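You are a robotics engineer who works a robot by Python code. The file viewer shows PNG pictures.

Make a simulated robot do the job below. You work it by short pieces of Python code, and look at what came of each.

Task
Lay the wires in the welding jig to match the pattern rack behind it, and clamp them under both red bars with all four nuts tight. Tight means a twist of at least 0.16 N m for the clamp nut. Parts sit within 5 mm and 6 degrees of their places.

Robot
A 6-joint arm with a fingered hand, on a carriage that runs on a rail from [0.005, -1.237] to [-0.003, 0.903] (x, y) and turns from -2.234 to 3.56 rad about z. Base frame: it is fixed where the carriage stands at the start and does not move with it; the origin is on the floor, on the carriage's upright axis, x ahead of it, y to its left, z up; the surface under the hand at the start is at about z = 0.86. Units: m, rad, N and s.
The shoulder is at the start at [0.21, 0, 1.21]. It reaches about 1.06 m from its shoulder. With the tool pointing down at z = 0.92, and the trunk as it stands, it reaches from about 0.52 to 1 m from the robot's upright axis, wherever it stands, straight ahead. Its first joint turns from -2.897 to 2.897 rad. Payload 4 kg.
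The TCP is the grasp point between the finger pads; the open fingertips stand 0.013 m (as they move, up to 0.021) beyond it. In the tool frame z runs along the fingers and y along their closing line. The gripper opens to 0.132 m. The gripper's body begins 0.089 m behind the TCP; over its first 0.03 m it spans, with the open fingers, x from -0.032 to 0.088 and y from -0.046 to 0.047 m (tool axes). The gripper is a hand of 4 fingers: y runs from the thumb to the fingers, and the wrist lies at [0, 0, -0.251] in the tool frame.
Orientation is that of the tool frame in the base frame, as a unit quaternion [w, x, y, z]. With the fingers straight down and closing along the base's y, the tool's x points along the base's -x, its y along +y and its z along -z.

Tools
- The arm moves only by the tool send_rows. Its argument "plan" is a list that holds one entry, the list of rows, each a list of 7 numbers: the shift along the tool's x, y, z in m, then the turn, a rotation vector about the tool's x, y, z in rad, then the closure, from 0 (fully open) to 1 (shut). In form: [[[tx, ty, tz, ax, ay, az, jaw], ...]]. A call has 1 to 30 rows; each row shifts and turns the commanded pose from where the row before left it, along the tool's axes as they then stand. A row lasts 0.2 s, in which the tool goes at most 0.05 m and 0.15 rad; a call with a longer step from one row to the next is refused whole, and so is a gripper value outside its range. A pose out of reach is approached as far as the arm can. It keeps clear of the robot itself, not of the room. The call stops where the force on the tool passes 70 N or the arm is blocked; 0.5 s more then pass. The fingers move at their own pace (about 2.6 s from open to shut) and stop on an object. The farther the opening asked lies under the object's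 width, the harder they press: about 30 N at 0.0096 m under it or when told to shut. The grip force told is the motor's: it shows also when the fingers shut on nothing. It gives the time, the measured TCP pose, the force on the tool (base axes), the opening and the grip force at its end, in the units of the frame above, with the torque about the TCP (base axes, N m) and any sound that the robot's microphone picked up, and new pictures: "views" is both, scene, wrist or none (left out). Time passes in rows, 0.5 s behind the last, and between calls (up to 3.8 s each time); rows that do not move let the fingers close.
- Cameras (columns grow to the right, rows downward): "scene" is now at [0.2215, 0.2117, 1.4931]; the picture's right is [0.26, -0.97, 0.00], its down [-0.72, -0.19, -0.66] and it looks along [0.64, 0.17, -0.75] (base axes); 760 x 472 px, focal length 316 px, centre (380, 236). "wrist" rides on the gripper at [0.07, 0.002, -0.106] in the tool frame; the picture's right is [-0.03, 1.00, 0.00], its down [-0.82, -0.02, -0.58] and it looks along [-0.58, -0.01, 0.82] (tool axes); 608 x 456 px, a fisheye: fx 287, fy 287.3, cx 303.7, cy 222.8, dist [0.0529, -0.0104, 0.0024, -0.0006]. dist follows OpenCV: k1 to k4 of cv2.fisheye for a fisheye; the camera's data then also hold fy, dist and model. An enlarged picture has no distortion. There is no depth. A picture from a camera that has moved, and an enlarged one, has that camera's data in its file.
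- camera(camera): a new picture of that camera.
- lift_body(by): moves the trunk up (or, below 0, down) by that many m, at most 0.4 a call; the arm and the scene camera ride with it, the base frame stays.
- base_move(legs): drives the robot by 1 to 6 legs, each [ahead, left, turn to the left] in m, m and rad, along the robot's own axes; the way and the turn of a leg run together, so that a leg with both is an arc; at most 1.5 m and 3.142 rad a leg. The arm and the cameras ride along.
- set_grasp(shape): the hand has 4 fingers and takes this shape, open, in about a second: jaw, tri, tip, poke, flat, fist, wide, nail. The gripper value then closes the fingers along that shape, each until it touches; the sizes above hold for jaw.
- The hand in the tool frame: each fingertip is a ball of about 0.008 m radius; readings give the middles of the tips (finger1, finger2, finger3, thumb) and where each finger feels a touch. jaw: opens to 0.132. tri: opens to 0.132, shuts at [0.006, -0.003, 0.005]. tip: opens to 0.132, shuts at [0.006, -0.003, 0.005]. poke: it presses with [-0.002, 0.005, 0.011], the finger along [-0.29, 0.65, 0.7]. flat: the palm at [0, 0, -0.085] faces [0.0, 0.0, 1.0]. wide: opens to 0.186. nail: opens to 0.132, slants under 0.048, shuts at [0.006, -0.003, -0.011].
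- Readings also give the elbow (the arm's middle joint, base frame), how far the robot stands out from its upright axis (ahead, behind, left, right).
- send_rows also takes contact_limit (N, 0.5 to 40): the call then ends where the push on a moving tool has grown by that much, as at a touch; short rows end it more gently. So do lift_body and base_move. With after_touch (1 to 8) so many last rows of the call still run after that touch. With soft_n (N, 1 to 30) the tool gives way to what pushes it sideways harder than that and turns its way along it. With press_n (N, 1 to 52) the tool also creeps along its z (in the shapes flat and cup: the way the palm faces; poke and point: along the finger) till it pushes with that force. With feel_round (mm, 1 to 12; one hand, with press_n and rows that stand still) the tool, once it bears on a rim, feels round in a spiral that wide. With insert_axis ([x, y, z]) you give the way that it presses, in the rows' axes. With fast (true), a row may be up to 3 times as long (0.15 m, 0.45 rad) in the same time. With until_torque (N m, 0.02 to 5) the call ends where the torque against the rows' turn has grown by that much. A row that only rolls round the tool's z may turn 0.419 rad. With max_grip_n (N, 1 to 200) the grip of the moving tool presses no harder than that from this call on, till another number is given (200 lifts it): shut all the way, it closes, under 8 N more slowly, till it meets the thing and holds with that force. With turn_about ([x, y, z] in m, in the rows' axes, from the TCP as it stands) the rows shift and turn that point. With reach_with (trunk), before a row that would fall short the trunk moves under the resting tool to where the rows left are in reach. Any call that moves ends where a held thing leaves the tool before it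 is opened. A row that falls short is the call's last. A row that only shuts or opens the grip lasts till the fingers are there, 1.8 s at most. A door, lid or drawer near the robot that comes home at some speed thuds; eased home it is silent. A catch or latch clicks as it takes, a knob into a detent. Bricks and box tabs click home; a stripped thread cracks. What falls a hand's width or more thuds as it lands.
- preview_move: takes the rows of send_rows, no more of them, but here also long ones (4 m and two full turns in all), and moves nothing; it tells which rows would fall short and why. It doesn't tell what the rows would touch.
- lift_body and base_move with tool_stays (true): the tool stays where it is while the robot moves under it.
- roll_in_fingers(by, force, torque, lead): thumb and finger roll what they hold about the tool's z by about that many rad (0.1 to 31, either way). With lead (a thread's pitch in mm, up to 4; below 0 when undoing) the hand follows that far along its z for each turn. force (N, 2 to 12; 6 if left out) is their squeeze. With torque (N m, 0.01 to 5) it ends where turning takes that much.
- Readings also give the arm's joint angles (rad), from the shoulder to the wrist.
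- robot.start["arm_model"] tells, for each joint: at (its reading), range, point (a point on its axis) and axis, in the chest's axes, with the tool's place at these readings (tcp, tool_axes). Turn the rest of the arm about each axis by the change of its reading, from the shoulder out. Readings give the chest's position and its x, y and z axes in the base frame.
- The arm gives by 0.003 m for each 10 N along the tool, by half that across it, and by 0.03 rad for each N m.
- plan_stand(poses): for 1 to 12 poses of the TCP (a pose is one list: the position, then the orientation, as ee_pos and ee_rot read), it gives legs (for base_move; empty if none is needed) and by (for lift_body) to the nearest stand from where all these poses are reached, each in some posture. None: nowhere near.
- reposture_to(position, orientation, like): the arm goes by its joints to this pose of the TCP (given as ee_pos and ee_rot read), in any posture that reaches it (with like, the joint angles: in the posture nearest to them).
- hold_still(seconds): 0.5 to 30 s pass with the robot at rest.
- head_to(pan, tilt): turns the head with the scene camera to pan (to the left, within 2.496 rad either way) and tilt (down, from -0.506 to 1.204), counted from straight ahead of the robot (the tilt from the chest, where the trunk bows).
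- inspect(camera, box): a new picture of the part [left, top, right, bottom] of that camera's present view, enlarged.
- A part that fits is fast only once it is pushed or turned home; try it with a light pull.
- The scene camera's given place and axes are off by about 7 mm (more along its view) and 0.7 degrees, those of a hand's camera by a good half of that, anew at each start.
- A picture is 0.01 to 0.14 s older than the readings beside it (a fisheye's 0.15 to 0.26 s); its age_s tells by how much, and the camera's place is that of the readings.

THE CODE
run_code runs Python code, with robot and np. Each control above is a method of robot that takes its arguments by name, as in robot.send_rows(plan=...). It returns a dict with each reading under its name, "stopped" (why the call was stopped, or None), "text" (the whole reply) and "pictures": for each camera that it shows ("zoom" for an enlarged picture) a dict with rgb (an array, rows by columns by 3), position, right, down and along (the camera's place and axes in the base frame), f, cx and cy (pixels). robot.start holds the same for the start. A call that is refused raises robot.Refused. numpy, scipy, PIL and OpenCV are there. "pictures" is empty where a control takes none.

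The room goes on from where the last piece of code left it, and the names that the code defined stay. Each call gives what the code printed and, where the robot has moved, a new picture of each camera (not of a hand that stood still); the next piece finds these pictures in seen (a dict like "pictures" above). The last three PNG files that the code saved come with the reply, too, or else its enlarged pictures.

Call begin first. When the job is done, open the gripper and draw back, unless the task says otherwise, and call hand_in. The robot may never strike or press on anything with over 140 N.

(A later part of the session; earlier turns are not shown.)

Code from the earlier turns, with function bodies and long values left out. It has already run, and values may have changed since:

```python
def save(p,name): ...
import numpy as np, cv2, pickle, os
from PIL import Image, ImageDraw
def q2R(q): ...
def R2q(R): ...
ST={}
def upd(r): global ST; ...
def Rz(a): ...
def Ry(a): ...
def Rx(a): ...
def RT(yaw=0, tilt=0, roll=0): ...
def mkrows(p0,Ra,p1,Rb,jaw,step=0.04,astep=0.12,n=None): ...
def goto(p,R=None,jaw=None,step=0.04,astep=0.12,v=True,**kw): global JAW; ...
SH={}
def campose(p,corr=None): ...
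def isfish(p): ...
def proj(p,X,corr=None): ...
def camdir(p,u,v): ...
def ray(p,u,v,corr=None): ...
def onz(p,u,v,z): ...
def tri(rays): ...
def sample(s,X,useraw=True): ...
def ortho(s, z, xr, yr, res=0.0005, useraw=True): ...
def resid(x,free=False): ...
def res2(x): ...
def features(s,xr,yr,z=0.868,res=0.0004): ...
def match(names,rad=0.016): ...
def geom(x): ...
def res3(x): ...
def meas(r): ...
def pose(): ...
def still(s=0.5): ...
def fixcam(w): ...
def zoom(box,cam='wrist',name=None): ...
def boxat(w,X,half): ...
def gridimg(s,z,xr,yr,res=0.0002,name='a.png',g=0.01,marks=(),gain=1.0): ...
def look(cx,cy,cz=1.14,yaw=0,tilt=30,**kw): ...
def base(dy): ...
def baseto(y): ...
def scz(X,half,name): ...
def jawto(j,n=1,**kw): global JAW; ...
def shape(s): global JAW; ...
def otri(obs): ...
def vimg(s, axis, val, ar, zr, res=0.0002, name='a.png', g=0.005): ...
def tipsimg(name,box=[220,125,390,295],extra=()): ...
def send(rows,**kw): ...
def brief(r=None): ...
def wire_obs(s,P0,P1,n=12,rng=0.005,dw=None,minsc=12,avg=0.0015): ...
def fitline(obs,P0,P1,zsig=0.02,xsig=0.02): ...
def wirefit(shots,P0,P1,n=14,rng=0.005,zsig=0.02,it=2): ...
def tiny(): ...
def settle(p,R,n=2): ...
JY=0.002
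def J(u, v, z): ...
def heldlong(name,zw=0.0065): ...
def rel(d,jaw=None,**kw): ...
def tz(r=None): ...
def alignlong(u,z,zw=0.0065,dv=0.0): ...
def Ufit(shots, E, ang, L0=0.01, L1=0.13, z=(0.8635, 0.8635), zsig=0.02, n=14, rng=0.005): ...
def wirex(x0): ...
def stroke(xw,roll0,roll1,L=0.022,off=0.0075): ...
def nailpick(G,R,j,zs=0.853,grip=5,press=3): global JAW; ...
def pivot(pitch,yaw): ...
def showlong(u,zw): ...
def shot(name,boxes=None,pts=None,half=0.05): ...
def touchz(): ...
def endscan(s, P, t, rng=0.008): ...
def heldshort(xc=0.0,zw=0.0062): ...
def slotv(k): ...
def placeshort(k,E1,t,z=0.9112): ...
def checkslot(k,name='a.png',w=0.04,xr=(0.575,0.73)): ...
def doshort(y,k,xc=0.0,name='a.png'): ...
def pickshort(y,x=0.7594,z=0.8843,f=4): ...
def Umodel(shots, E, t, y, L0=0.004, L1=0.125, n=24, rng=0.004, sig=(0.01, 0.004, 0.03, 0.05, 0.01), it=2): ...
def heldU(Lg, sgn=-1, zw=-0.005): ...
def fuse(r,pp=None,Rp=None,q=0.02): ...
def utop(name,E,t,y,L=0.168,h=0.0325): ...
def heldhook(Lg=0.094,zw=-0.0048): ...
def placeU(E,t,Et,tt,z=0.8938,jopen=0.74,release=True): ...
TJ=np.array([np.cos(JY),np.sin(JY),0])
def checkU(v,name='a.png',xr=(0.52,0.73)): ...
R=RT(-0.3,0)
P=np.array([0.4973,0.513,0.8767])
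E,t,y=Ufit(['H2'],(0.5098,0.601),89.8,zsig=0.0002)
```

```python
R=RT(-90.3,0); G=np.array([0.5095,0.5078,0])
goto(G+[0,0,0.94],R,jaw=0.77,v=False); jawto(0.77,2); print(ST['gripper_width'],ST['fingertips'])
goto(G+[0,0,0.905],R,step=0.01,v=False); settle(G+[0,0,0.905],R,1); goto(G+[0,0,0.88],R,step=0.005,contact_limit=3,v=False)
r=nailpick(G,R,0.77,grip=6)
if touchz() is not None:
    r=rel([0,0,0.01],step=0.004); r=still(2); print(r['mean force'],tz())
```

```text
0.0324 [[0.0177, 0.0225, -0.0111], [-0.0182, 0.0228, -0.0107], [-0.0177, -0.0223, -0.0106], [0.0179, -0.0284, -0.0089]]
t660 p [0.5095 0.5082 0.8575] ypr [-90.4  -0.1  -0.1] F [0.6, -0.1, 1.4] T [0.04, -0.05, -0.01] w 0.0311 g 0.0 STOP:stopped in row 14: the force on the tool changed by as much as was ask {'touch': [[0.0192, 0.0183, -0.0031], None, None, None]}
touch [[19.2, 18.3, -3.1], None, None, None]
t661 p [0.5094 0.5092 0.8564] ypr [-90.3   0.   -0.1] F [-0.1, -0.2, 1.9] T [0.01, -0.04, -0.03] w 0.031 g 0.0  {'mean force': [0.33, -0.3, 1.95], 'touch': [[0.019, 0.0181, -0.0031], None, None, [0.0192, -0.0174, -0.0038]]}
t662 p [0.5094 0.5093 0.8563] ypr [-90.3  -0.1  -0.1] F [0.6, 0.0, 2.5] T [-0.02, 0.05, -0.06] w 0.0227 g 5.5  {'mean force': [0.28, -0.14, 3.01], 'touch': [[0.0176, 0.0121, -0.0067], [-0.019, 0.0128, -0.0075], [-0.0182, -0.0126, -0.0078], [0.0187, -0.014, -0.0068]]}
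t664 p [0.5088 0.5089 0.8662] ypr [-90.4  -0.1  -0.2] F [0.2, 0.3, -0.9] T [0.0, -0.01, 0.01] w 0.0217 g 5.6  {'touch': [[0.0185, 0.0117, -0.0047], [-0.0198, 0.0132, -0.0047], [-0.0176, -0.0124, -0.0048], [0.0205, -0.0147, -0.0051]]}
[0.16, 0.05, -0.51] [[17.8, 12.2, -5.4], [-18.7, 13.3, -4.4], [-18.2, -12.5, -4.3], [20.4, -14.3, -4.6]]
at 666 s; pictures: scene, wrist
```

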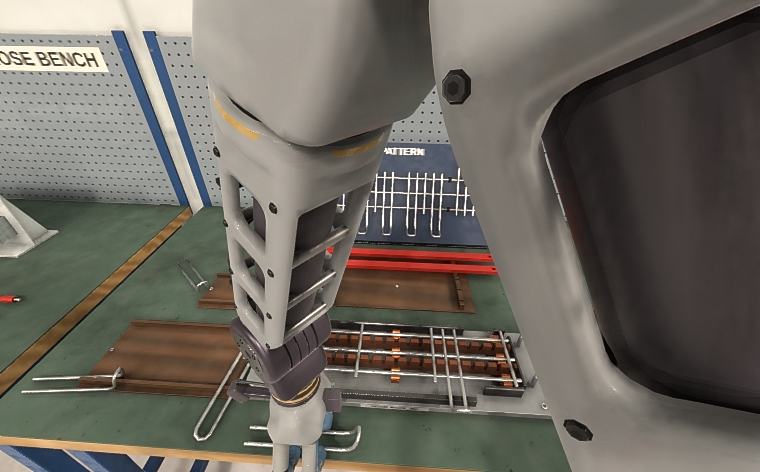

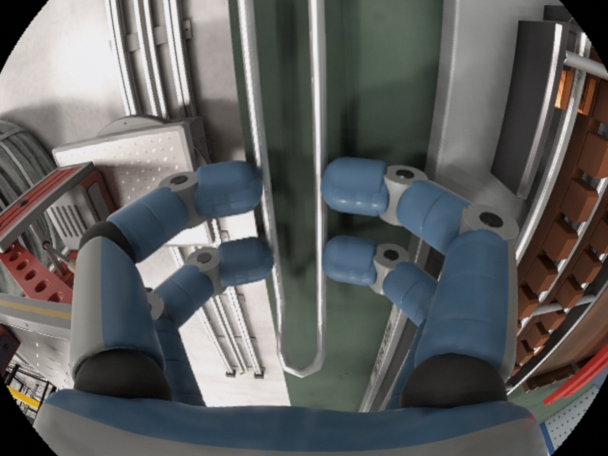

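```python
rel([0,0,0.075],step=0.01,v=False)
v=(slotv(7)+slotv(8))/2; Lg=0.0932
goto([0.60,0.48,0.945],RT(-90,0),step=0.012,v=False)
R=RT(-180+np.degrees(JY),0)
r=goto(J(0.054-Lg,v,0.94),R,step=0.012,astep=0.06,v=False); print(tz(),ST['joint angles'])
goto(J(0.054-Lg,v,0.908),R,step=0.005,contact_limit=3,v=False); settle(J(0.054-Lg,v,0.905),R,1)
def heldrev(Lg,zw=-0.0045):
    p,R=pose(); t=R[:,0]; y=np.cross(-R[:,2],t); E0=p+t*Lg+R[:,2]*zw
    shot('hu',pts=[p+R@np.array([a,0,zw]) for a in (0.06,0.02,-0.03,-0.07)],half=0.028)
    E,t,y=Umodel(['hu'],E0,t,y,L0=Lg-0.075,L1=0.138); E=E+t*((E0-E)@t)
    print('tool E',R.T@(E-p),'yaw %.1f pitch %.1f roll %.1f'%(np.degrees(np.arctan2(t[1],t[0])),np.degrees(np.arcsin(t[2])),np.degrees(np.arcsin(y[2]))),'E',E)
    return E,t,y
E,t,y=heldrev(Lg); y0=J(0,v,0)[1]
placeU(E,t,J(0.0538,v,0),TJ,release=False)
shot('hu',pts=[J(u,v,0.895) for u in(0.03,-0.02,-0.1)],half=0.035)
gridimg(SH['hu'],0.896,(0.50,0.72),(y0-0.045,y0+0.045),res=0.00025,name='a.png',marks=[J(u,v+d,0.896) for u in(-0.02,0.02) for d in(-0.011,0.011)])
_=scz(J(0.04,v,0.895),0.04,'b.png')
```

```text
[[17.9, 13.3, -5.3], [-19.6, 13.0, -4.4], [-17.1, -13.2, -4.6], [19.7, -13.9, -4.8]] [-0.553, 0.284, 0.0, 2.281, 0.005, 0.576, 2.131]
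U fit res 0.06 n 40 ends [-6. -6.]
tool E [ 0.0932 -0.0013 -0.0038] yaw 1.1 pitch -0.5 roll -0.1 E [0.7078 0.4192 0.9088]
t682 p [0.6145 0.4183 0.8938] ypr [179.2   0.5   0.1] F [-0.5, -0.3, -0.7] T [-0.02, 0.04, -0.01] w 0.0217 g 6.4  {'touch': [[0.017, 0.0126, -0.0051], [-0.0188, 0.0132, -0.0051], [-0.0173, -0.0127, -0.0049], [0.0196, -0.0137, -0.0051]]}
at 683 s; pictures: scene, wrist, a.png, b.png
```

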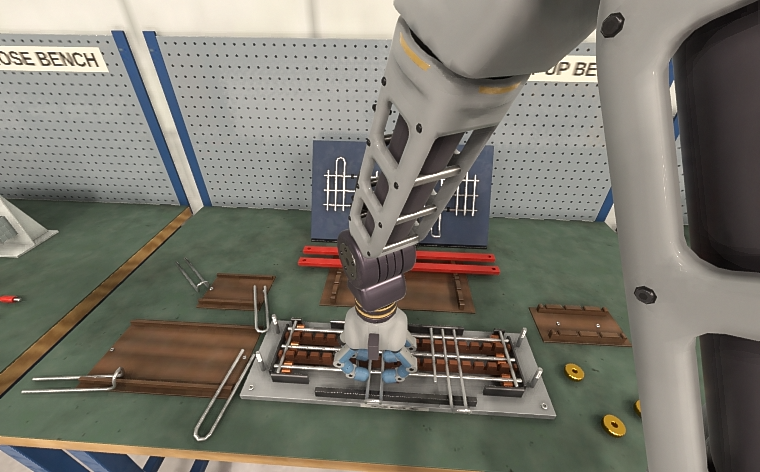

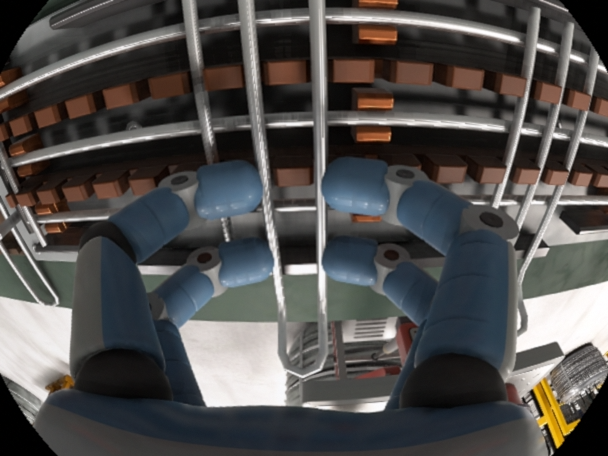

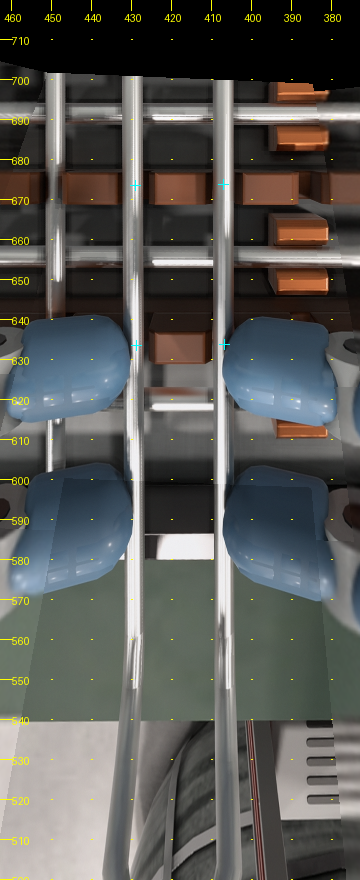

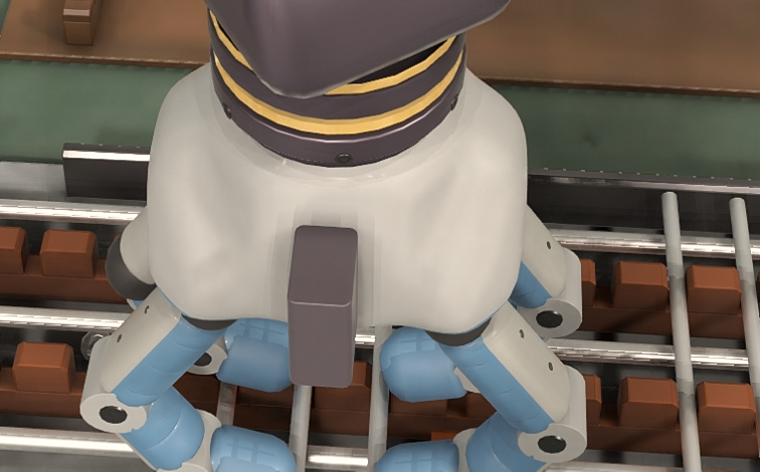

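```python
r=jawto(0.75,3); print(r['gripper_width'],tz())
rel([0,0,0.015],step=0.005,v=False); rel([0,0,0.09],jaw=0.4,v=False)
goto([0.66,0.43,1.02],RT(-90,0),v=False); goto([0.66,0.43,1.02],RT(0,0),v=False)
checkU(v); _=scz(J(-0.03,v,0.89),0.07,'b.png')
```

```text
0.033 None
at 694 s; pictures: scene, wrist, a.png, b.png
```

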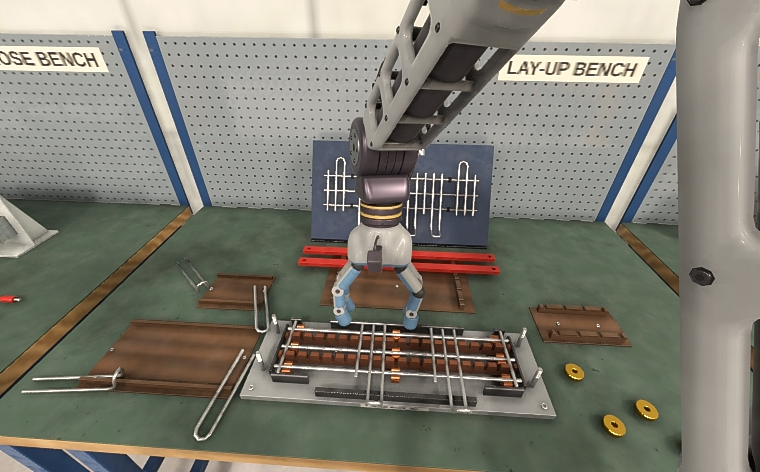

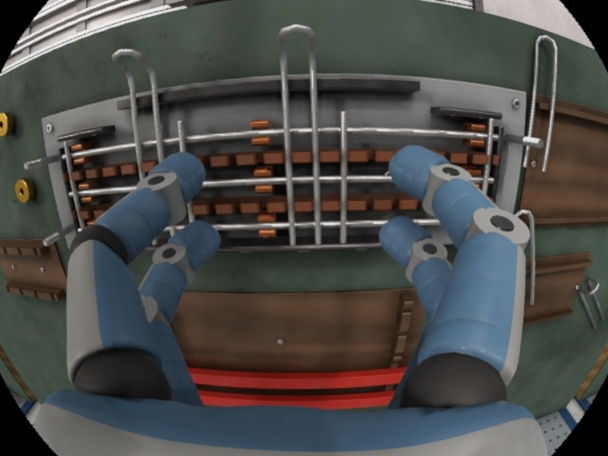

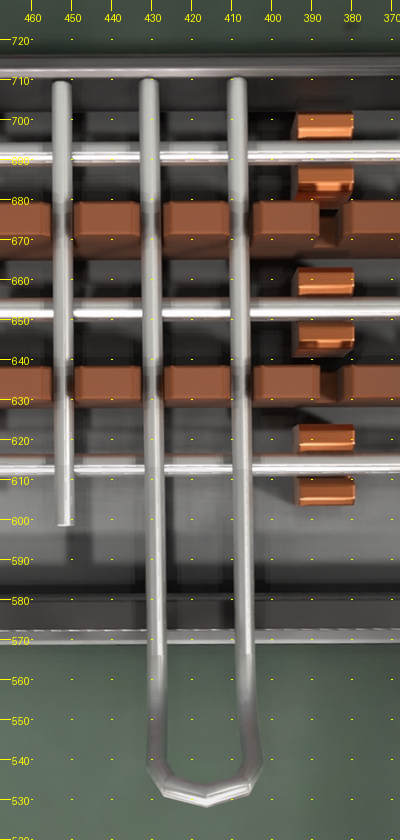

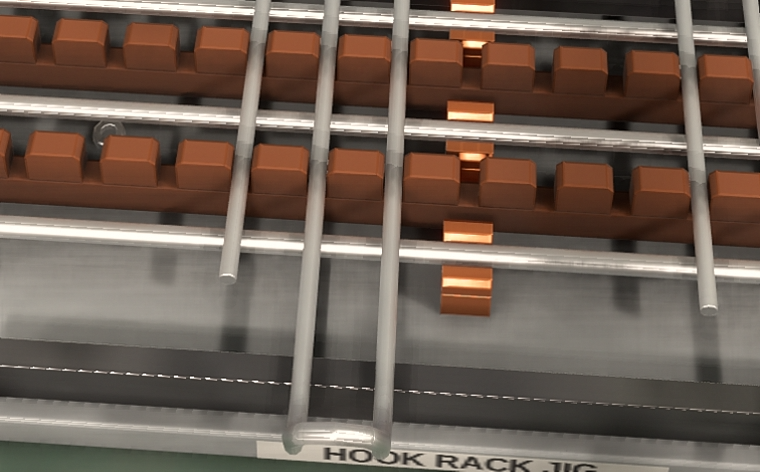

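```python
goto([0.68,0.35,1.03],RT(0,0),jaw=0,v=False)
baseto(0.62)
R=RT(49.2,15); G=np.array([0.842,0.876,0])
goto(G+[0.01,0.012,0.99],R,v=False); settle(G+[0.01,0.012,0.99],R,2)
shot('H4',pts=[G+[a*0.66,a*0.75,0.8635] for a in(-0.03,0.06)],half=0.055)
t=np.array([np.cos(np.radians(49.2)),np.sin(np.radians(49.2)),0])
E,t,y=Umodel(['H4'],np.array([0.903,0.9474,0.8632]),t,np.cross([0,0,1],t),sig=(0.01,0.0002,0.05,0.001,0.001)); print(E,t)
gridimg(SH['H4'],0.8632,(0.77,0.93),(0.80,0.97),res=0.0003,name='a.png',marks=[E+0.011*y,E-0.011*y])
```

```text
t698 p [0.6758 0.7784 1.0297] ypr [0.3 0.1 0.2] F [-0.1, 0.2, 0.6] T [-0.05, -0.01, 0.02] w 0.1319 g 0.1  
[0.0025, 0.6262, 0.019]
U fit res 0.08 n 48 ends [-0.3 -0.3]
[0.9042 0.946  0.8628] [ 0.6554  0.7553 -0.0001]
at 703 s; pictures: scene, wrist, a.png
```

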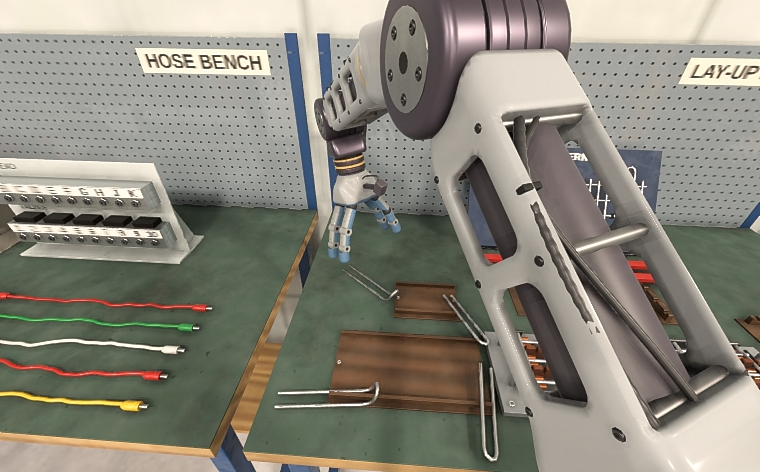

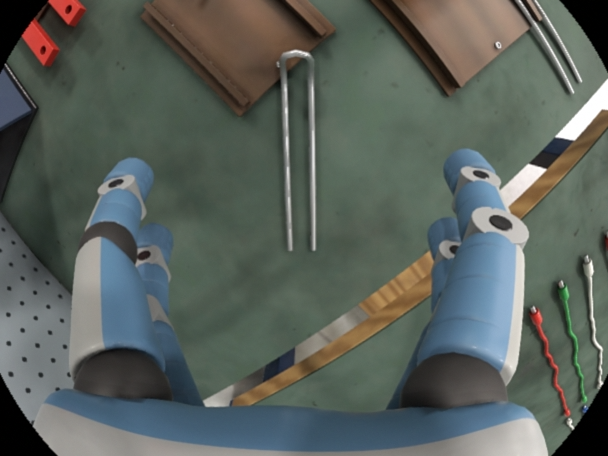

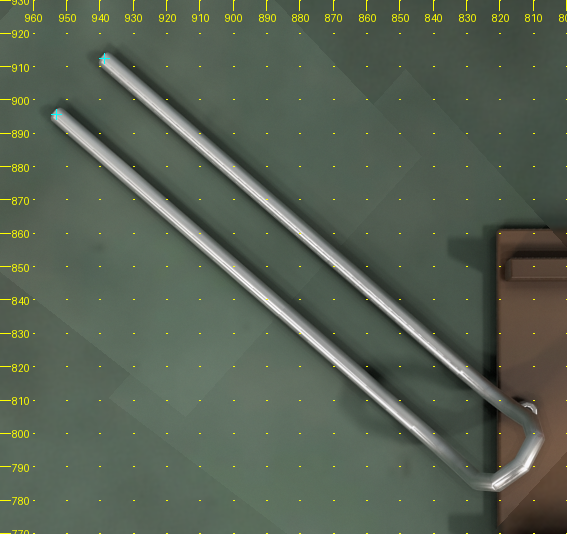

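```python
R=RT(np.degrees(np.arctan2(t[1],t[0])),0); G=E-t*0.094; G[2]=0
goto(G+[0,0,0.92],R,jaw=0.73,v=False); jawto(0.73,2)
goto(G+[0,0,0.885],R,step=0.01,v=False); settle(G+[0,0,0.88],R,1)
r=nailpick(G,R,0.73,grip=6)
ok=touchz() is not None
if ok:
    r=rel([0,0,0.01],step=0.004,v=False); r=still(2); print(r['mean force'],tz()); ok=touchz() is not None
if ok:
    rel([0,0,0.09],step=0.01,v=False)
    v=(slotv(10)+slotv(11))/2; R=RT(np.degrees(JY),0)
    r=goto([0.72,0.60,0.96],R,step=0.015,astep=0.06,v=False)
    r=goto(J(0.054-0.094,v,0.955),R,step=0.015,v=False); print(tz())
    goto(J(0.054-0.094,v,0.908),R,step=0.005,contact_limit=3,v=False); settle(J(0.054-0.094,v,0.905),R,1)
    E,t,y=heldhook(); y0=J(0,v,0)[1]
    gridimg(SH['hu'],pose()[0][2]+0.0045+0.0325,(0.52,0.57),(y0-0.03,y0+0.03),res=0.00015,name='a.png',marks=[E-t*0.1675+[0,0,0.0325]])
```

```text
t711 p [0.8416 0.8753 0.857 ] ypr [49.1 -0.1 -0.2] F [0.3, -0.5, 1.3] T [0.01, 0.04, 0.0] w 0.0358 g 0.1 STOP:stopped in row 14: the force on the tool changed by as much as was ask {'touch': [[0.0201, 0.0215, -0.0032], [-0.017, 0.0214, -0.002], None, None]}
touch [[20.1, 21.5, -3.2], [-17.0, 21.4, -2.0], None, None]
t712 p [0.8433 0.8748 0.8575] ypr [49.1 -0.2 -0.2] F [-0.4, -0.3, 3.0] T [0.02, 0.01, 0.01] w 0.0358 g 0.0  {'mean force': [-0.31, 0.09, 2.06], 'touch': [[0.0201, 0.0203, -0.0034], [-0.0171, 0.0208, -0.0034], None, None]}
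t714 p [0.8432 0.8748 0.8573] ypr [49.  -0.2 -0.3] F [-0.2, 0.8, 2.6] T [0.0, 0.03, -0.06] w 0.0216 g 6.0  {'mean force': [-0.28, -0.06, 3.39], 'touch': [[0.0168, 0.0126, -0.0067], [-0.0192, 0.0131, -0.0055], [-0.0182, -0.0131, -0.0059], [0.0189, -0.0136, -0.0063]]}
[0.18, 0.07, -0.41] [[16.3, 11.7, -4.4], [-18.8, 13.0, -6.0], [-17.7, -12.7, -4.8], [19.6, -13.7, -5.1]]
[[17.4, 12.0, -5.5], [-19.9, 11.9, -5.2], [-16.7, -14.1, -5.7], [20.8, -13.4, -5.1]]
U fit res 0.03 n 45 ends [1.9 1.5]
utop []
tool E [-0.094   0.0005 -0.004 ] yaw 0.6 pitch 0.2 roll 0.0 E [0.7078 0.3525 0.9088]
at 732 s; pictures: scene, wrist, a.png
```

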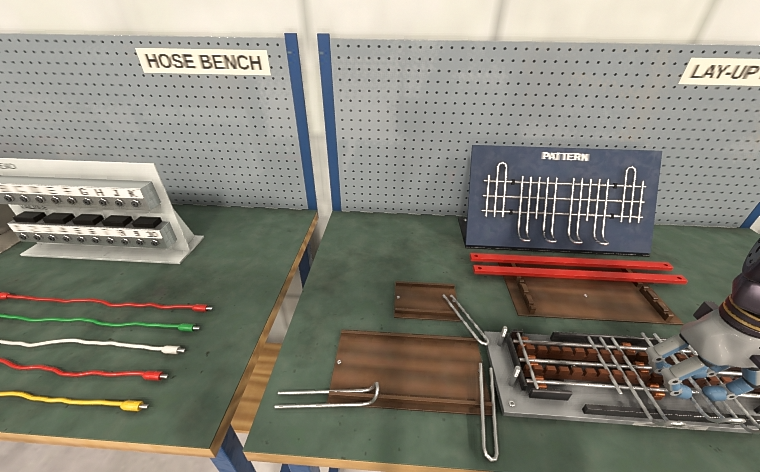

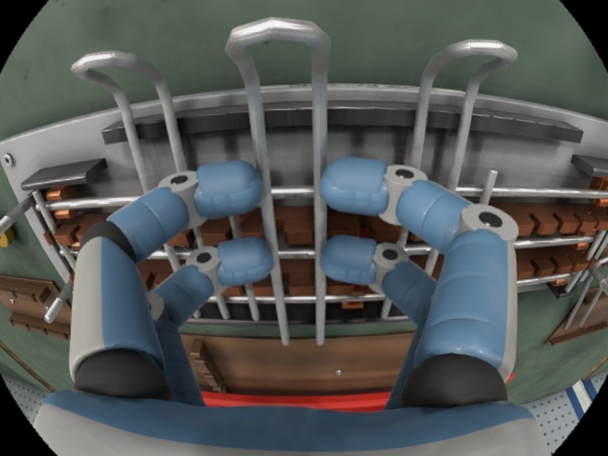

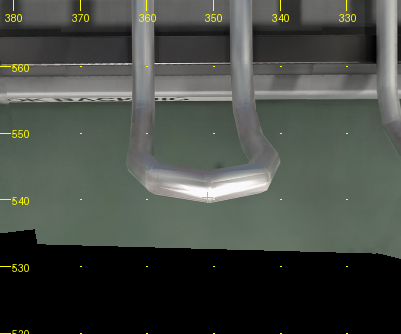

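```python
E=E+t*0.0018
placeU(E,t,J(0.054,v,0),TJ,jopen=0.75)
checkU(v)
```

```text
t735 p [0.612  0.3522 0.8938] ypr [-0.5  0.3 -0. ] F [0.3, 0.8, 0.0] T [0.0, -0.03, -0.03] w 0.0209 g 6.8  {'touch': [[0.0166, 0.0117, -0.0059], [-0.0192, 0.0123, -0.0057], [-0.0169, -0.0139, -0.0049], [0.0195, -0.013, -0.0047]]}
0.0323 [None, None, [-21.0, -19.7, -2.1], None]
at 740 s; pictures: scene, wrist, a.png
```

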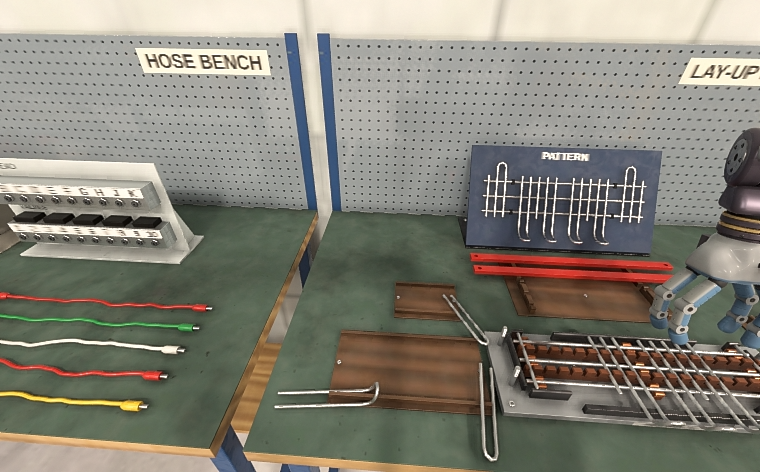

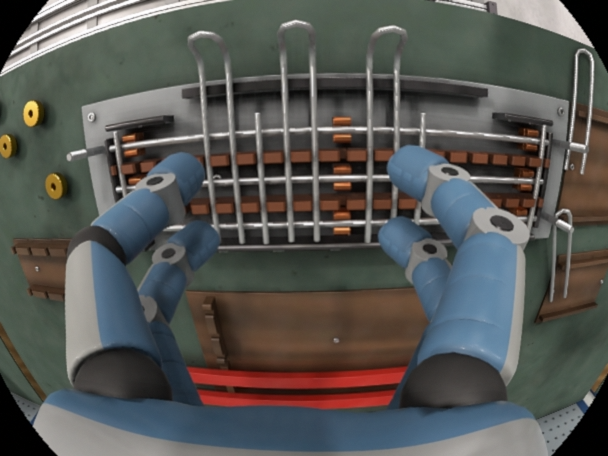

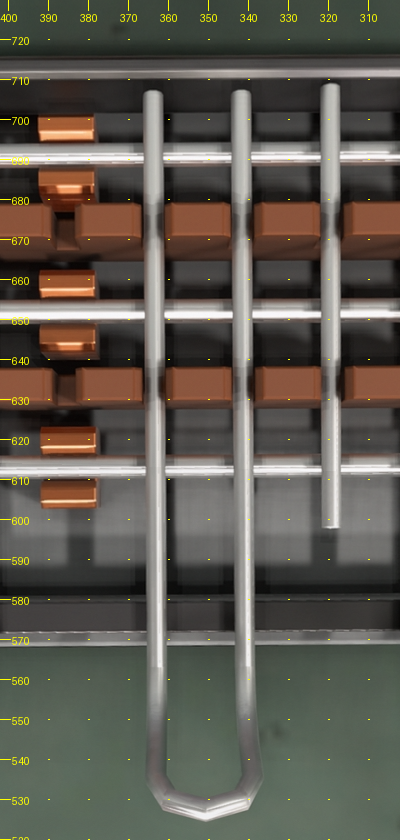

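```python
goto([0.66,0.70,1.03],RT(30,0),jaw=0,v=False)
goto([0.62,0.93,0.99],RT(94,15),v=False); settle([0.62,0.93,0.99],RT(94,15),2); print(ST['joint angles'])
shot('H3a',pts=[[0.573,0.88,0.868],[0.565,0.97,0.865]],half=0.055)
goto([0.53,0.93,0.99],RT(94,15),v=False); settle([0.53,0.93,0.99],RT(94,15),2); print(ST['joint angles'])
shot('H3b',pts=[[0.573,0.88,0.868],[0.565,0.97,0.865]],half=0.055)
E,t,y=Ufit(['H3a','H3b'],(0.562,1.006),94.3,z=(0.865,0.866),n=20)
E,t,y=Umodel(['H3b','H3a'],E,t,y,sig=(0.01,0.01,0.05,0.1,0.2)); print(E,t,y)
gridimg(SH['H3b'],0.8655,(0.53,0.61),(0.81,1.03),res=0.0002,name='a.png',marks=[E+0.011*y,E-0.011*y])
gridimg(SH['H3a'],0.8655,(0.53,0.61),(0.81,1.03),res=0.0002,name='b.png',marks=[E+0.011*y,E-0.011*y])
```

```text
[-0.808, 0.386, 0.0, 1.958, -0.227, 0.991, -2.244]
[-0.958, 0.281, 0.0, 2.131, -0.199, 0.946, -2.103]
leg [0.5533 0.9953 0.8633] [0.5632 0.8757 0.8674] 0.0 40
leg [0.575  0.997  0.8649] [0.585  0.8774 0.8693] 0.01 40
yaw 94.8 pitch(ends up) -2.0 roll(left up) -4.7 spacing 21.9
U fit res 0.08 n 96 ends [2.3 2.1]
[0.5631 1.0083 0.8636] [-0.083   0.9959 -0.0348] [-0.9934 -0.0854 -0.0759]
at 751 s; pictures: scene, wrist, a.png, b.png
```

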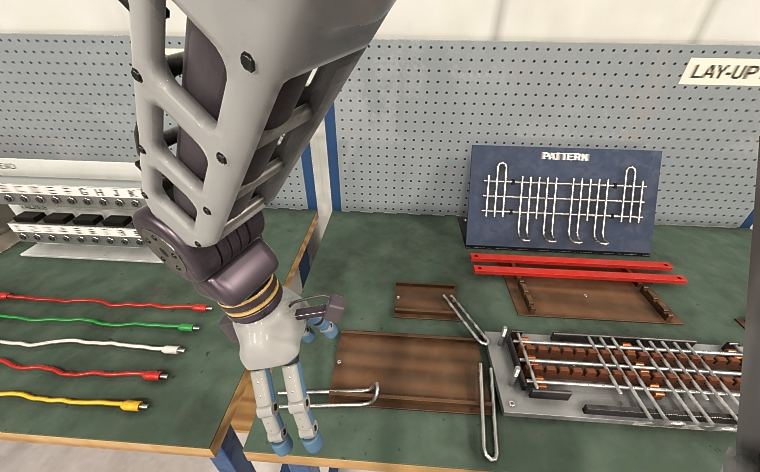

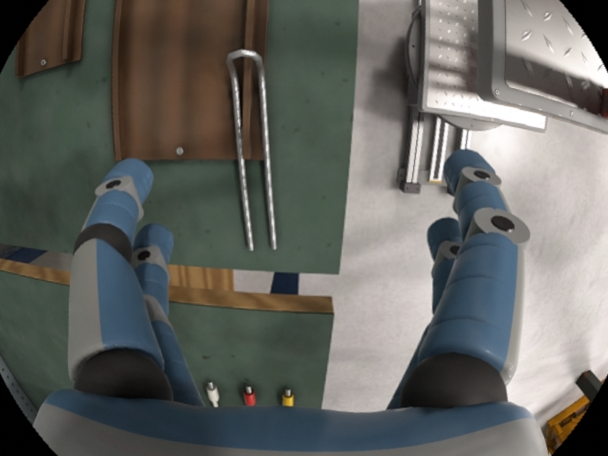

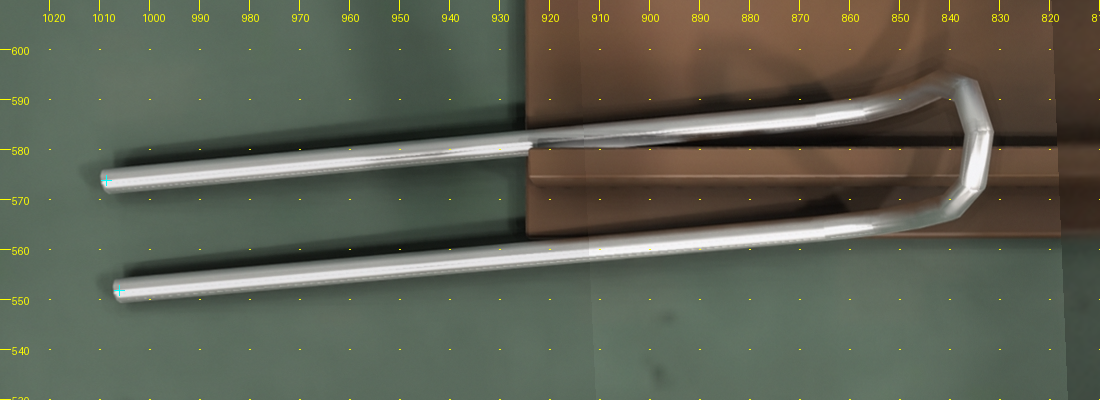

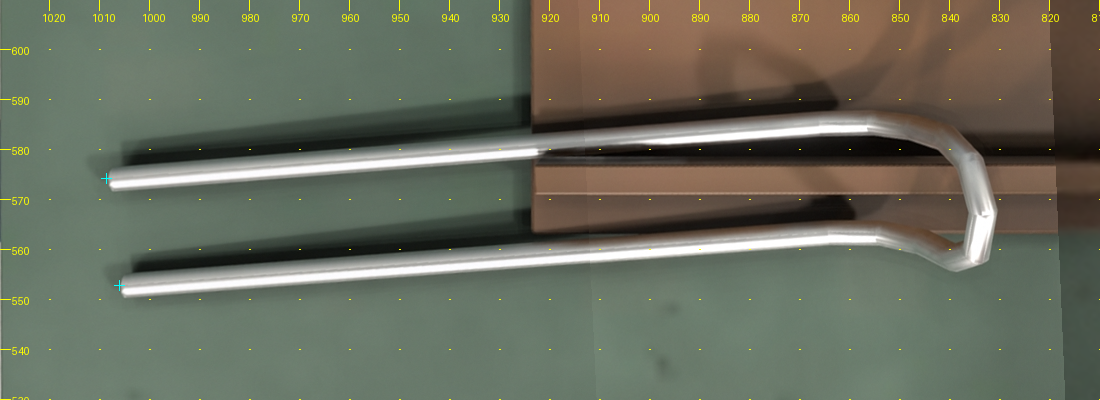

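```python
zu=np.cross(t,y); R=np.array([-t,y,-zu]).T; E=E-t*0.0008
C=E-t*0.094+np.array([0.0005,0,0]); P=C-zu*0.0065
print(P)
goto(P+zu*0.07,R,jaw=0.73,v=False); jawto(0.73,2)
goto(P+zu*0.03,R,step=0.01,v=False); settle(P+zu*0.025,R,1)
r=goto(P-zu*0.004,R,step=0.002,contact_limit=2.5); print(tz())
r=send([[0,0,0,0,0,0,0.73]]*3,press_n=2.5); print(tz())
JAW=1.0; r=send([[0,0,0,0,0,0,1.0]]*5,press_n=2.5,max_grip_n=6); brief(r)
ok=touchz() is not None
if ok:
    r=rel(zu*0.018,step=0.003,contact_limit=4); r=still(2); print(r['mean force'],tz()); ok=touchz() is not None
```

```text
[0.572  0.9137 0.8604]
t760 p [0.5718 0.9133 0.8595] ypr [94.8  1.9 -4.4] F [0.6, -0.7, 0.1] T [0.0, 0.02, 0.0] w 0.0366 g 0.1 STOP:stopped in row 15: the force on the tool changed by as much as was ask {'touch': [None, [-0.0222, 0.0231, -0.0026], None, None]}
[None, [-22.2, 23.1, -2.6], None, None]
[None, [-22.1, 23.2, -3.5], None, None]
t762 p [0.5719 0.9134 0.8591] ypr [94.7  1.9 -4.4] F [-1.2, 0.0, 3.1] T [0.02, 0.0, 0.0] w 0.0232 g 5.1  {'mean force': [-0.89, -0.39, 2.66], 'touch': [[0.0183, 0.0122, -0.0095], [-0.0191, 0.0129, -0.0103], [-0.0173, -0.0126, -0.0083], [0.0179, -0.0144, -0.0071]]}
t764 p [0.5705 0.9139 0.8764] ypr [94.7  1.9 -4.4] F [-0.8, 0.2, -0.4] T [-0.04, -0.01, 0.0] w 0.0222 g 5.9  {'touch': [[0.016, 0.0116, -0.0045], [-0.021, 0.0126, -0.0057], [-0.0158, -0.0128, -0.005], [0.0215, -0.0152, -0.005]]}
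[-0.12, -0.14, -0.67] [[16.5, 12.4, -4.6], [-21.1, 12.7, -5.9], [-16.3, -12.5, -5.2], [21.8, -14.7, -5.1]]
at 766 s; pictures: scene, wrist
```

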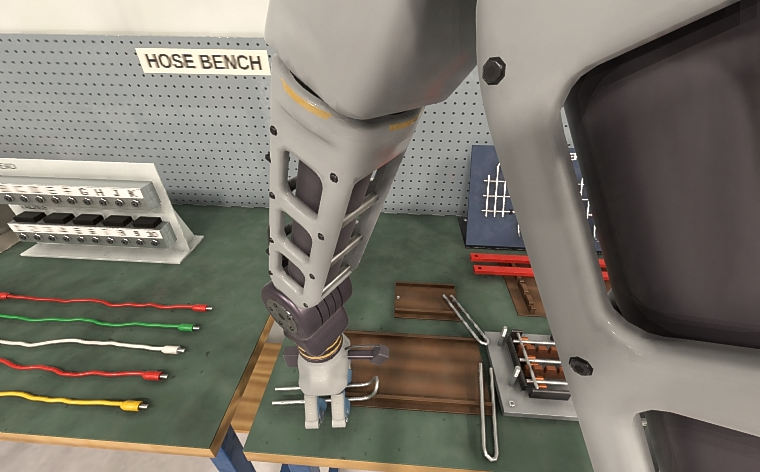

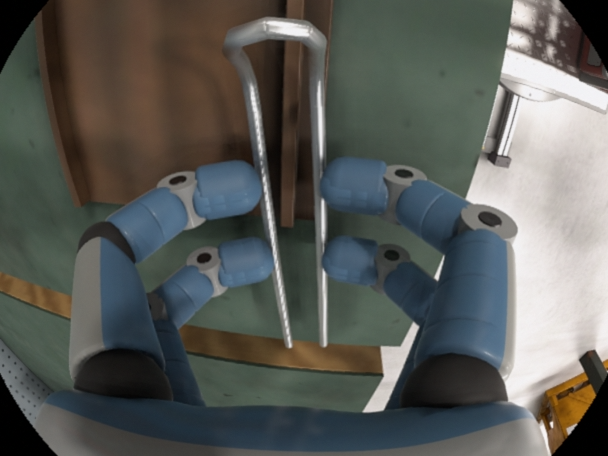

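```python
rel([0,0,0.08],step=0.01,v=False)
v=(slotv(4)+slotv(5))/2; R=RT(np.degrees(JY),0)
r=goto([0.68,0.70,0.96],RT(30,0),step=0.015,astep=0.06,v=False)
r=goto(J(0.054-0.094,v,0.955),R,step=0.015,astep=0.06,v=False); print(tz(),ST['joint angles'])
goto(J(0.054-0.094,v,0.908),R,step=0.005,contact_limit=3,v=False); settle(J(0.054-0.094,v,0.905),R,1)
E,t,y=heldhook(); y0=J(0,v,0)[1]
gridimg(SH['hu'],pose()[0][2]+0.0045+0.0325,(0.52,0.57),(y0-0.03,y0+0.03),res=0.00015,name='a.png',marks=[E-t*0.1675+[0,0,0.0325]])
```

```text
[[15.8, 12.0, -5.0], [-20.9, 13.0, -5.0], [-16.4, -13.0, -5.0], [22.5, -15.0, -4.3]] [0.436, 0.194, 0.0, 2.354, 0.002, 0.592, -1.991]
U fit res 0.04 n 43 ends [1.6 1.4]
utop []
tool E [-0.0939  0.002  -0.0059] yaw 1.6 pitch 1.2 roll 0.0 E [0.7076 0.486  0.911 ]
at 780 s; pictures: scene, wrist, a.png
```

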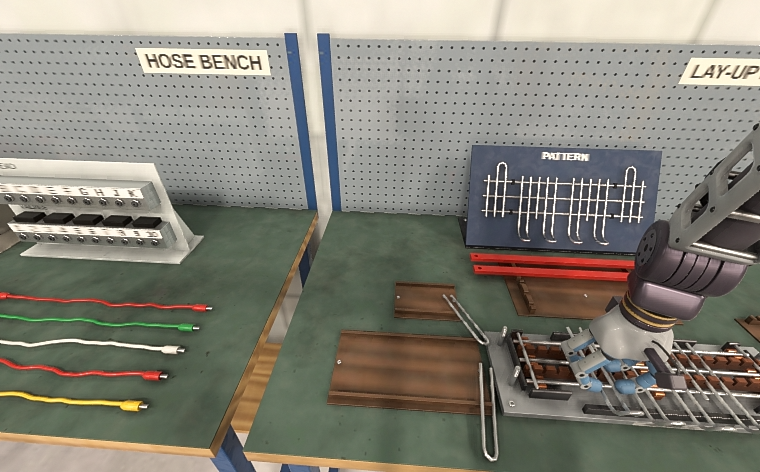

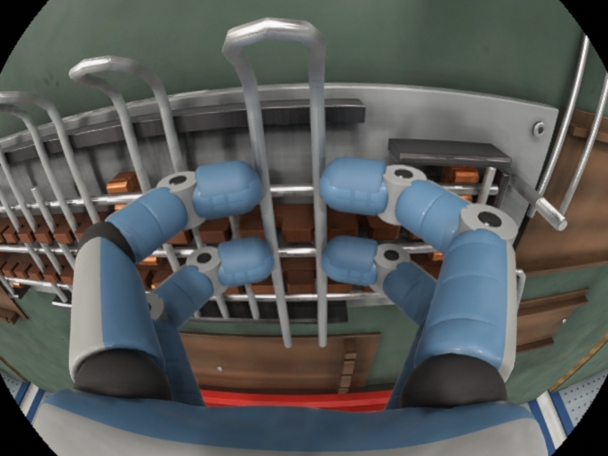

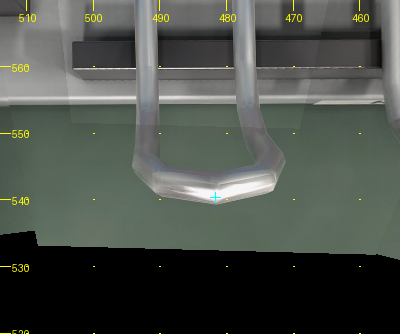

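```python
E=E+t*0.0011
placeU(E,t,J(0.054,v,0),TJ,jopen=0.75)
checkU(v)
goto([0.70,0.60,1.03],RT(0,0),jaw=0,v=False)
baseto(0.40)
for nm,yy in(('La',0.61),('Lb',0.72)):
    goto([0.60,yy,0.995],RT(0,15),v=False); settle([0.60,yy,0.995],RT(0,15),2)
    shot(nm+'1',pts=[[0.53,0.67,0.868],[0.61,0.66,0.875]],half=0.05)
    goto([0.75,yy,0.995],RT(0,15),v=False); settle([0.75,yy,0.995],RT(0,15),2)
    shot(nm+'2',pts=[[0.71,0.66,0.872],[0.79,0.69,0.872]],half=0.05)
gridimg(SH['Lb1'],0.872,(0.485,0.665),(0.62,0.72),res=0.00025,name='b.png')
gridimg(SH['Lb2'],0.872,(0.67,0.865),(0.60,0.74),res=0.00025,name='c.png')
```

```text
t782 p [0.6126 0.4843 0.8937] ypr [-1.4  1.2 -0. ] F [-0.2, 0.3, -1.2] T [0.01, -0.01, -0.01] w 0.0219 g 6.3  {'touch': [[0.0162, 0.0116, -0.0053], [-0.0206, 0.0135, -0.0057], [-0.016, -0.0124, -0.0047], [0.0232, -0.0152, -0.0052]]}
0.0319 None
t791 p [0.7001 0.379  1.0287] ypr [-0.1  0.3  0.1] F [-0.3, 0.3, 0.0] T [-0.01, -0.05, 0.01] w 0.132 g 0.1  
[-0.0053, 0.4034, 0.013]
at 808 s; pictures: scene, wrist, a.png, b.png, c.png
```

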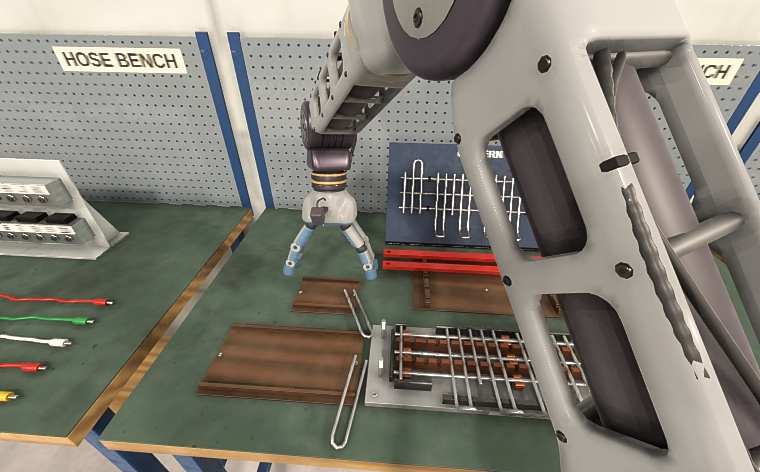

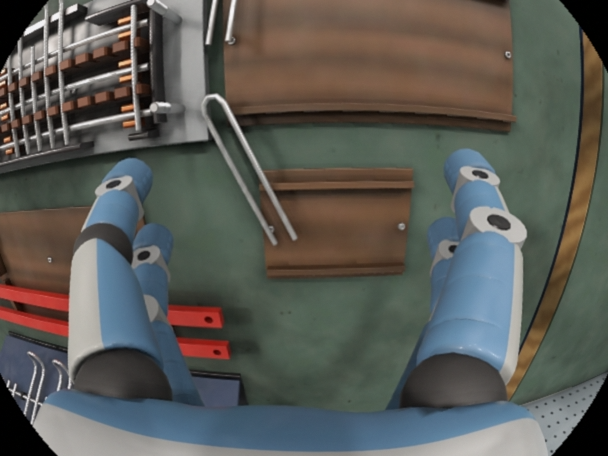

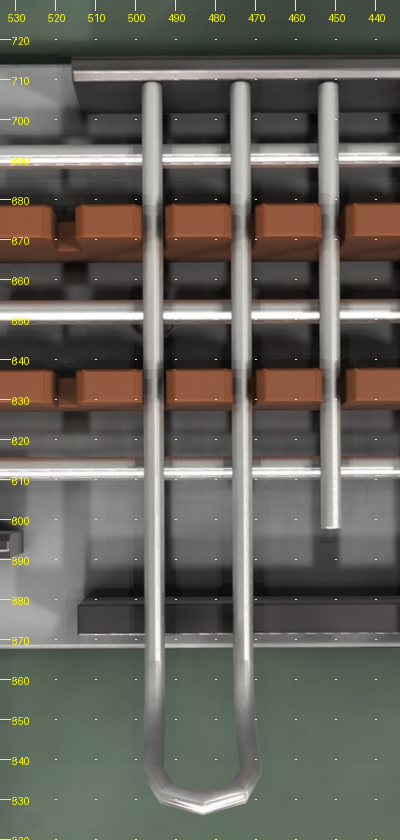

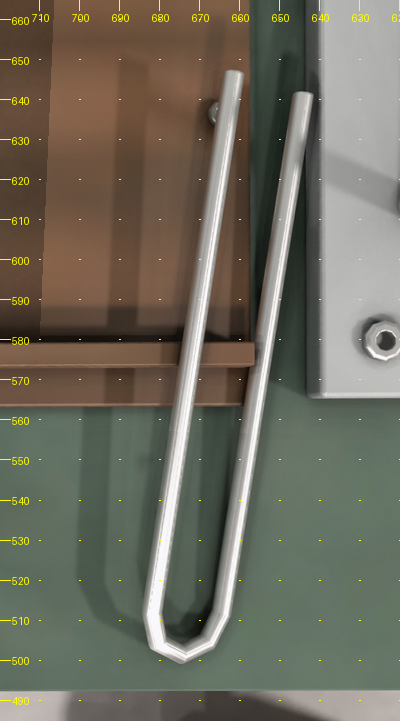

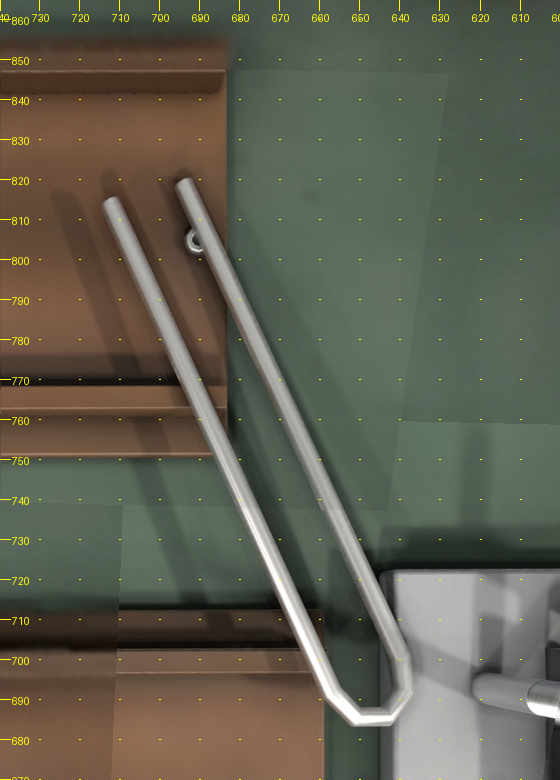

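```python
print('L1')
E1,t1,y1=Ufit(['La1','Lb1'],(0.643,0.655),-8,L0=0.008,L1=0.12,z=((0.882,0.868),(0.876,0.864)),n=25)
E1,t1,y1=Umodel(['Lb1','La1'],E1,t1,y1,L1=0.12,sig=(0.01,0.01,0.05,0.1,0.2)); print(E1,t1,y1)
print('L2')
E2,t2,y2=Ufit(['La2','Lb2'],(0.817,0.703),24,L0=0.008,L1=0.12,z=((0.874,0.876),(0.868,0.873)),n=25)
E2,t2,y2=Umodel(['Lb2','La2'],E2,t2,y2,L1=0.12,sig=(0.01,0.01,0.05,0.1,0.2)); print(E2,t2,y2)
def upts(E,t,y): return [E+s*0.011*y-t*a for s in(1,-1) for a in(0,0.065,0.131)]+[E-t*0.142]
I1=gridimg(SH['La1'],0.872,(0.485,0.665),(0.62,0.72),res=0.00025,name='a.png',marks=upts(E1,t1,y1))
I2=gridimg(SH['La2'],0.872,(0.67,0.85),(0.60,0.74),res=0.00025,name='a.png',marks=upts(E2,t2,y2))
Image.fromarray(np.hstack([np.array(I1)[:720],np.array(I2)[:720]])).save('a.png')
print(np.array(upts(E1,t1,y1)));print(np.array(upts(E2,t2,y2)))
```

```text
L1
leg [0.6364 0.6652 0.8814] [0.5248 0.6804 0.8724] 0.0 50
leg [0.634  0.6455 0.872 ] [0.5227 0.6606 0.8635] 0.0 50
yaw -7.7 pitch(ends up) 4.4 roll(left up) 24.8 spacing 21.9
U fit res 0.02 n 96 ends [-0.9 -0.9]
[0.6423 0.6544 0.8771] [ 0.9881 -0.1342  0.0752] [0.0896 0.8993 0.428 ]
L2
leg [0.8056 0.7089 0.8727] [0.703  0.6641 0.8798] 0.0 50
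leg [0.814  0.6898 0.8658] [0.7114 0.6451 0.8725] 0.02 50
yaw 23.6 pitch(ends up) -3.5 roll(left up) 18.7 spacing 22.0
U fit res 0.00 n 96 ends [1.3 1.2]
[0.8183 0.703  0.8686] [ 0.9148  0.3992 -0.062 ] [-0.3607  0.8762  0.3197]
[[0.6432 0.6643 0.8818]
 [0.579  0.673  0.8769]
 [0.5138 0.6819 0.872 ]
 [0.6413 0.6445 0.8724]
 [0.577  0.6532 0.8675]
 [0.5118 0.6621 0.8625]
 [0.5019 0.6735 0.8664]]
[[0.8143 0.7127 0.8721]
 [0.7548 0.6867 0.8762]
 [0.6945 0.6604 0.8803]
 [0.8222 0.6934 0.8651]
 [0.7628 0.6675 0.8691]
 [0.7024 0.6411 0.8732]
 [0.6884 0.6464 0.8774]]
at 808 s; pictures: a.png
```

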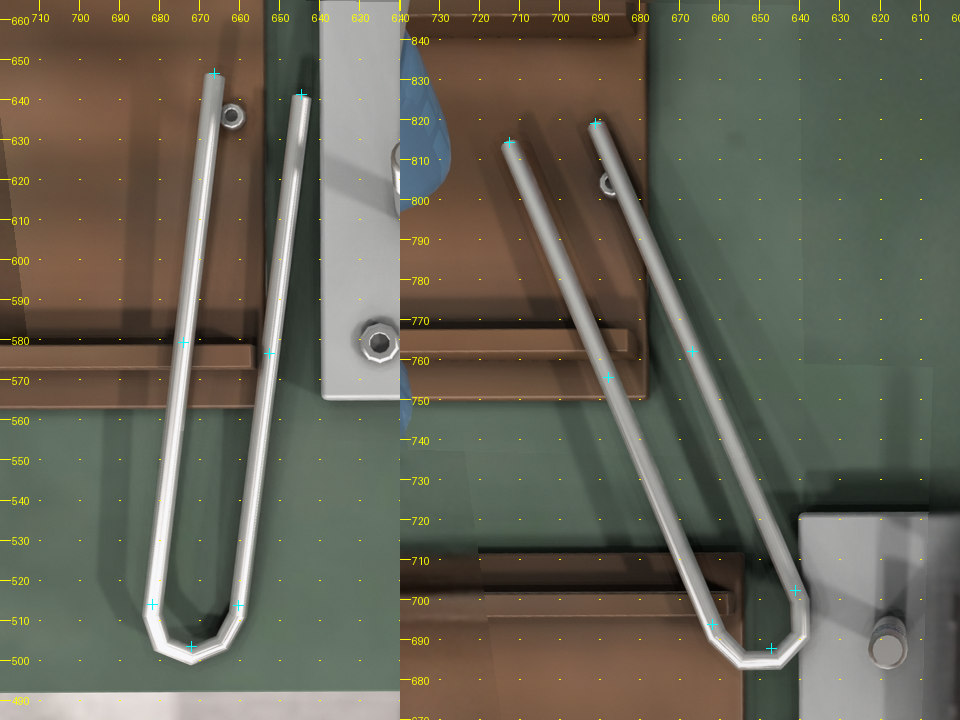

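```python
def frame(t,roll,sgn):
    # tool x = sgn*t ; roll: left side up (deg)
    yh=np.cross([0,0,1],t); yh/=np.linalg.norm(yh); zh=np.cross(t,yh); a=np.radians(roll)
    yl=yh*np.cos(a)+zh*np.sin(a); zu=np.cross(t,yl); X=sgn*t; Z=-zu
    return np.array([X,np.cross(Z,X),Z]).T,zu
R,zu=frame(t2,12,+1); C=E2-t2*0.084; P=C-zu*0.0078+R[:,1]*0.0008
goto([0.74,0.68,1.0],RT(-80,0),v=False)
goto(P+zu*0.08,R,jaw=0.77,v=False); jawto(0.77,2); print(ST['joint angles'])
goto(P+zu*0.035,R,step=0.01,v=False); settle(P+zu*0.03,R,2)
r=goto(P,R,step=0.0015,contact_limit=2.5); print(tz(),(pose()[0]-P)@zu)
still(0.5); tipsimg('a.png',box=[170,60,440,330])
```

```text
[-0.365, 0.545, 0.0, 1.824, 0.276, 0.859, 1.36]
t822 p [0.7407 0.67   0.8661] ypr [-156.4   -3.5  -12. ] F [0.1, -0.2, -0.5] T [-0.03, 0.04, -0.01] w 0.0314 g 0.0  
None 0.00012409334856004853
at 823 s; pictures: scene, wrist, a.png
```

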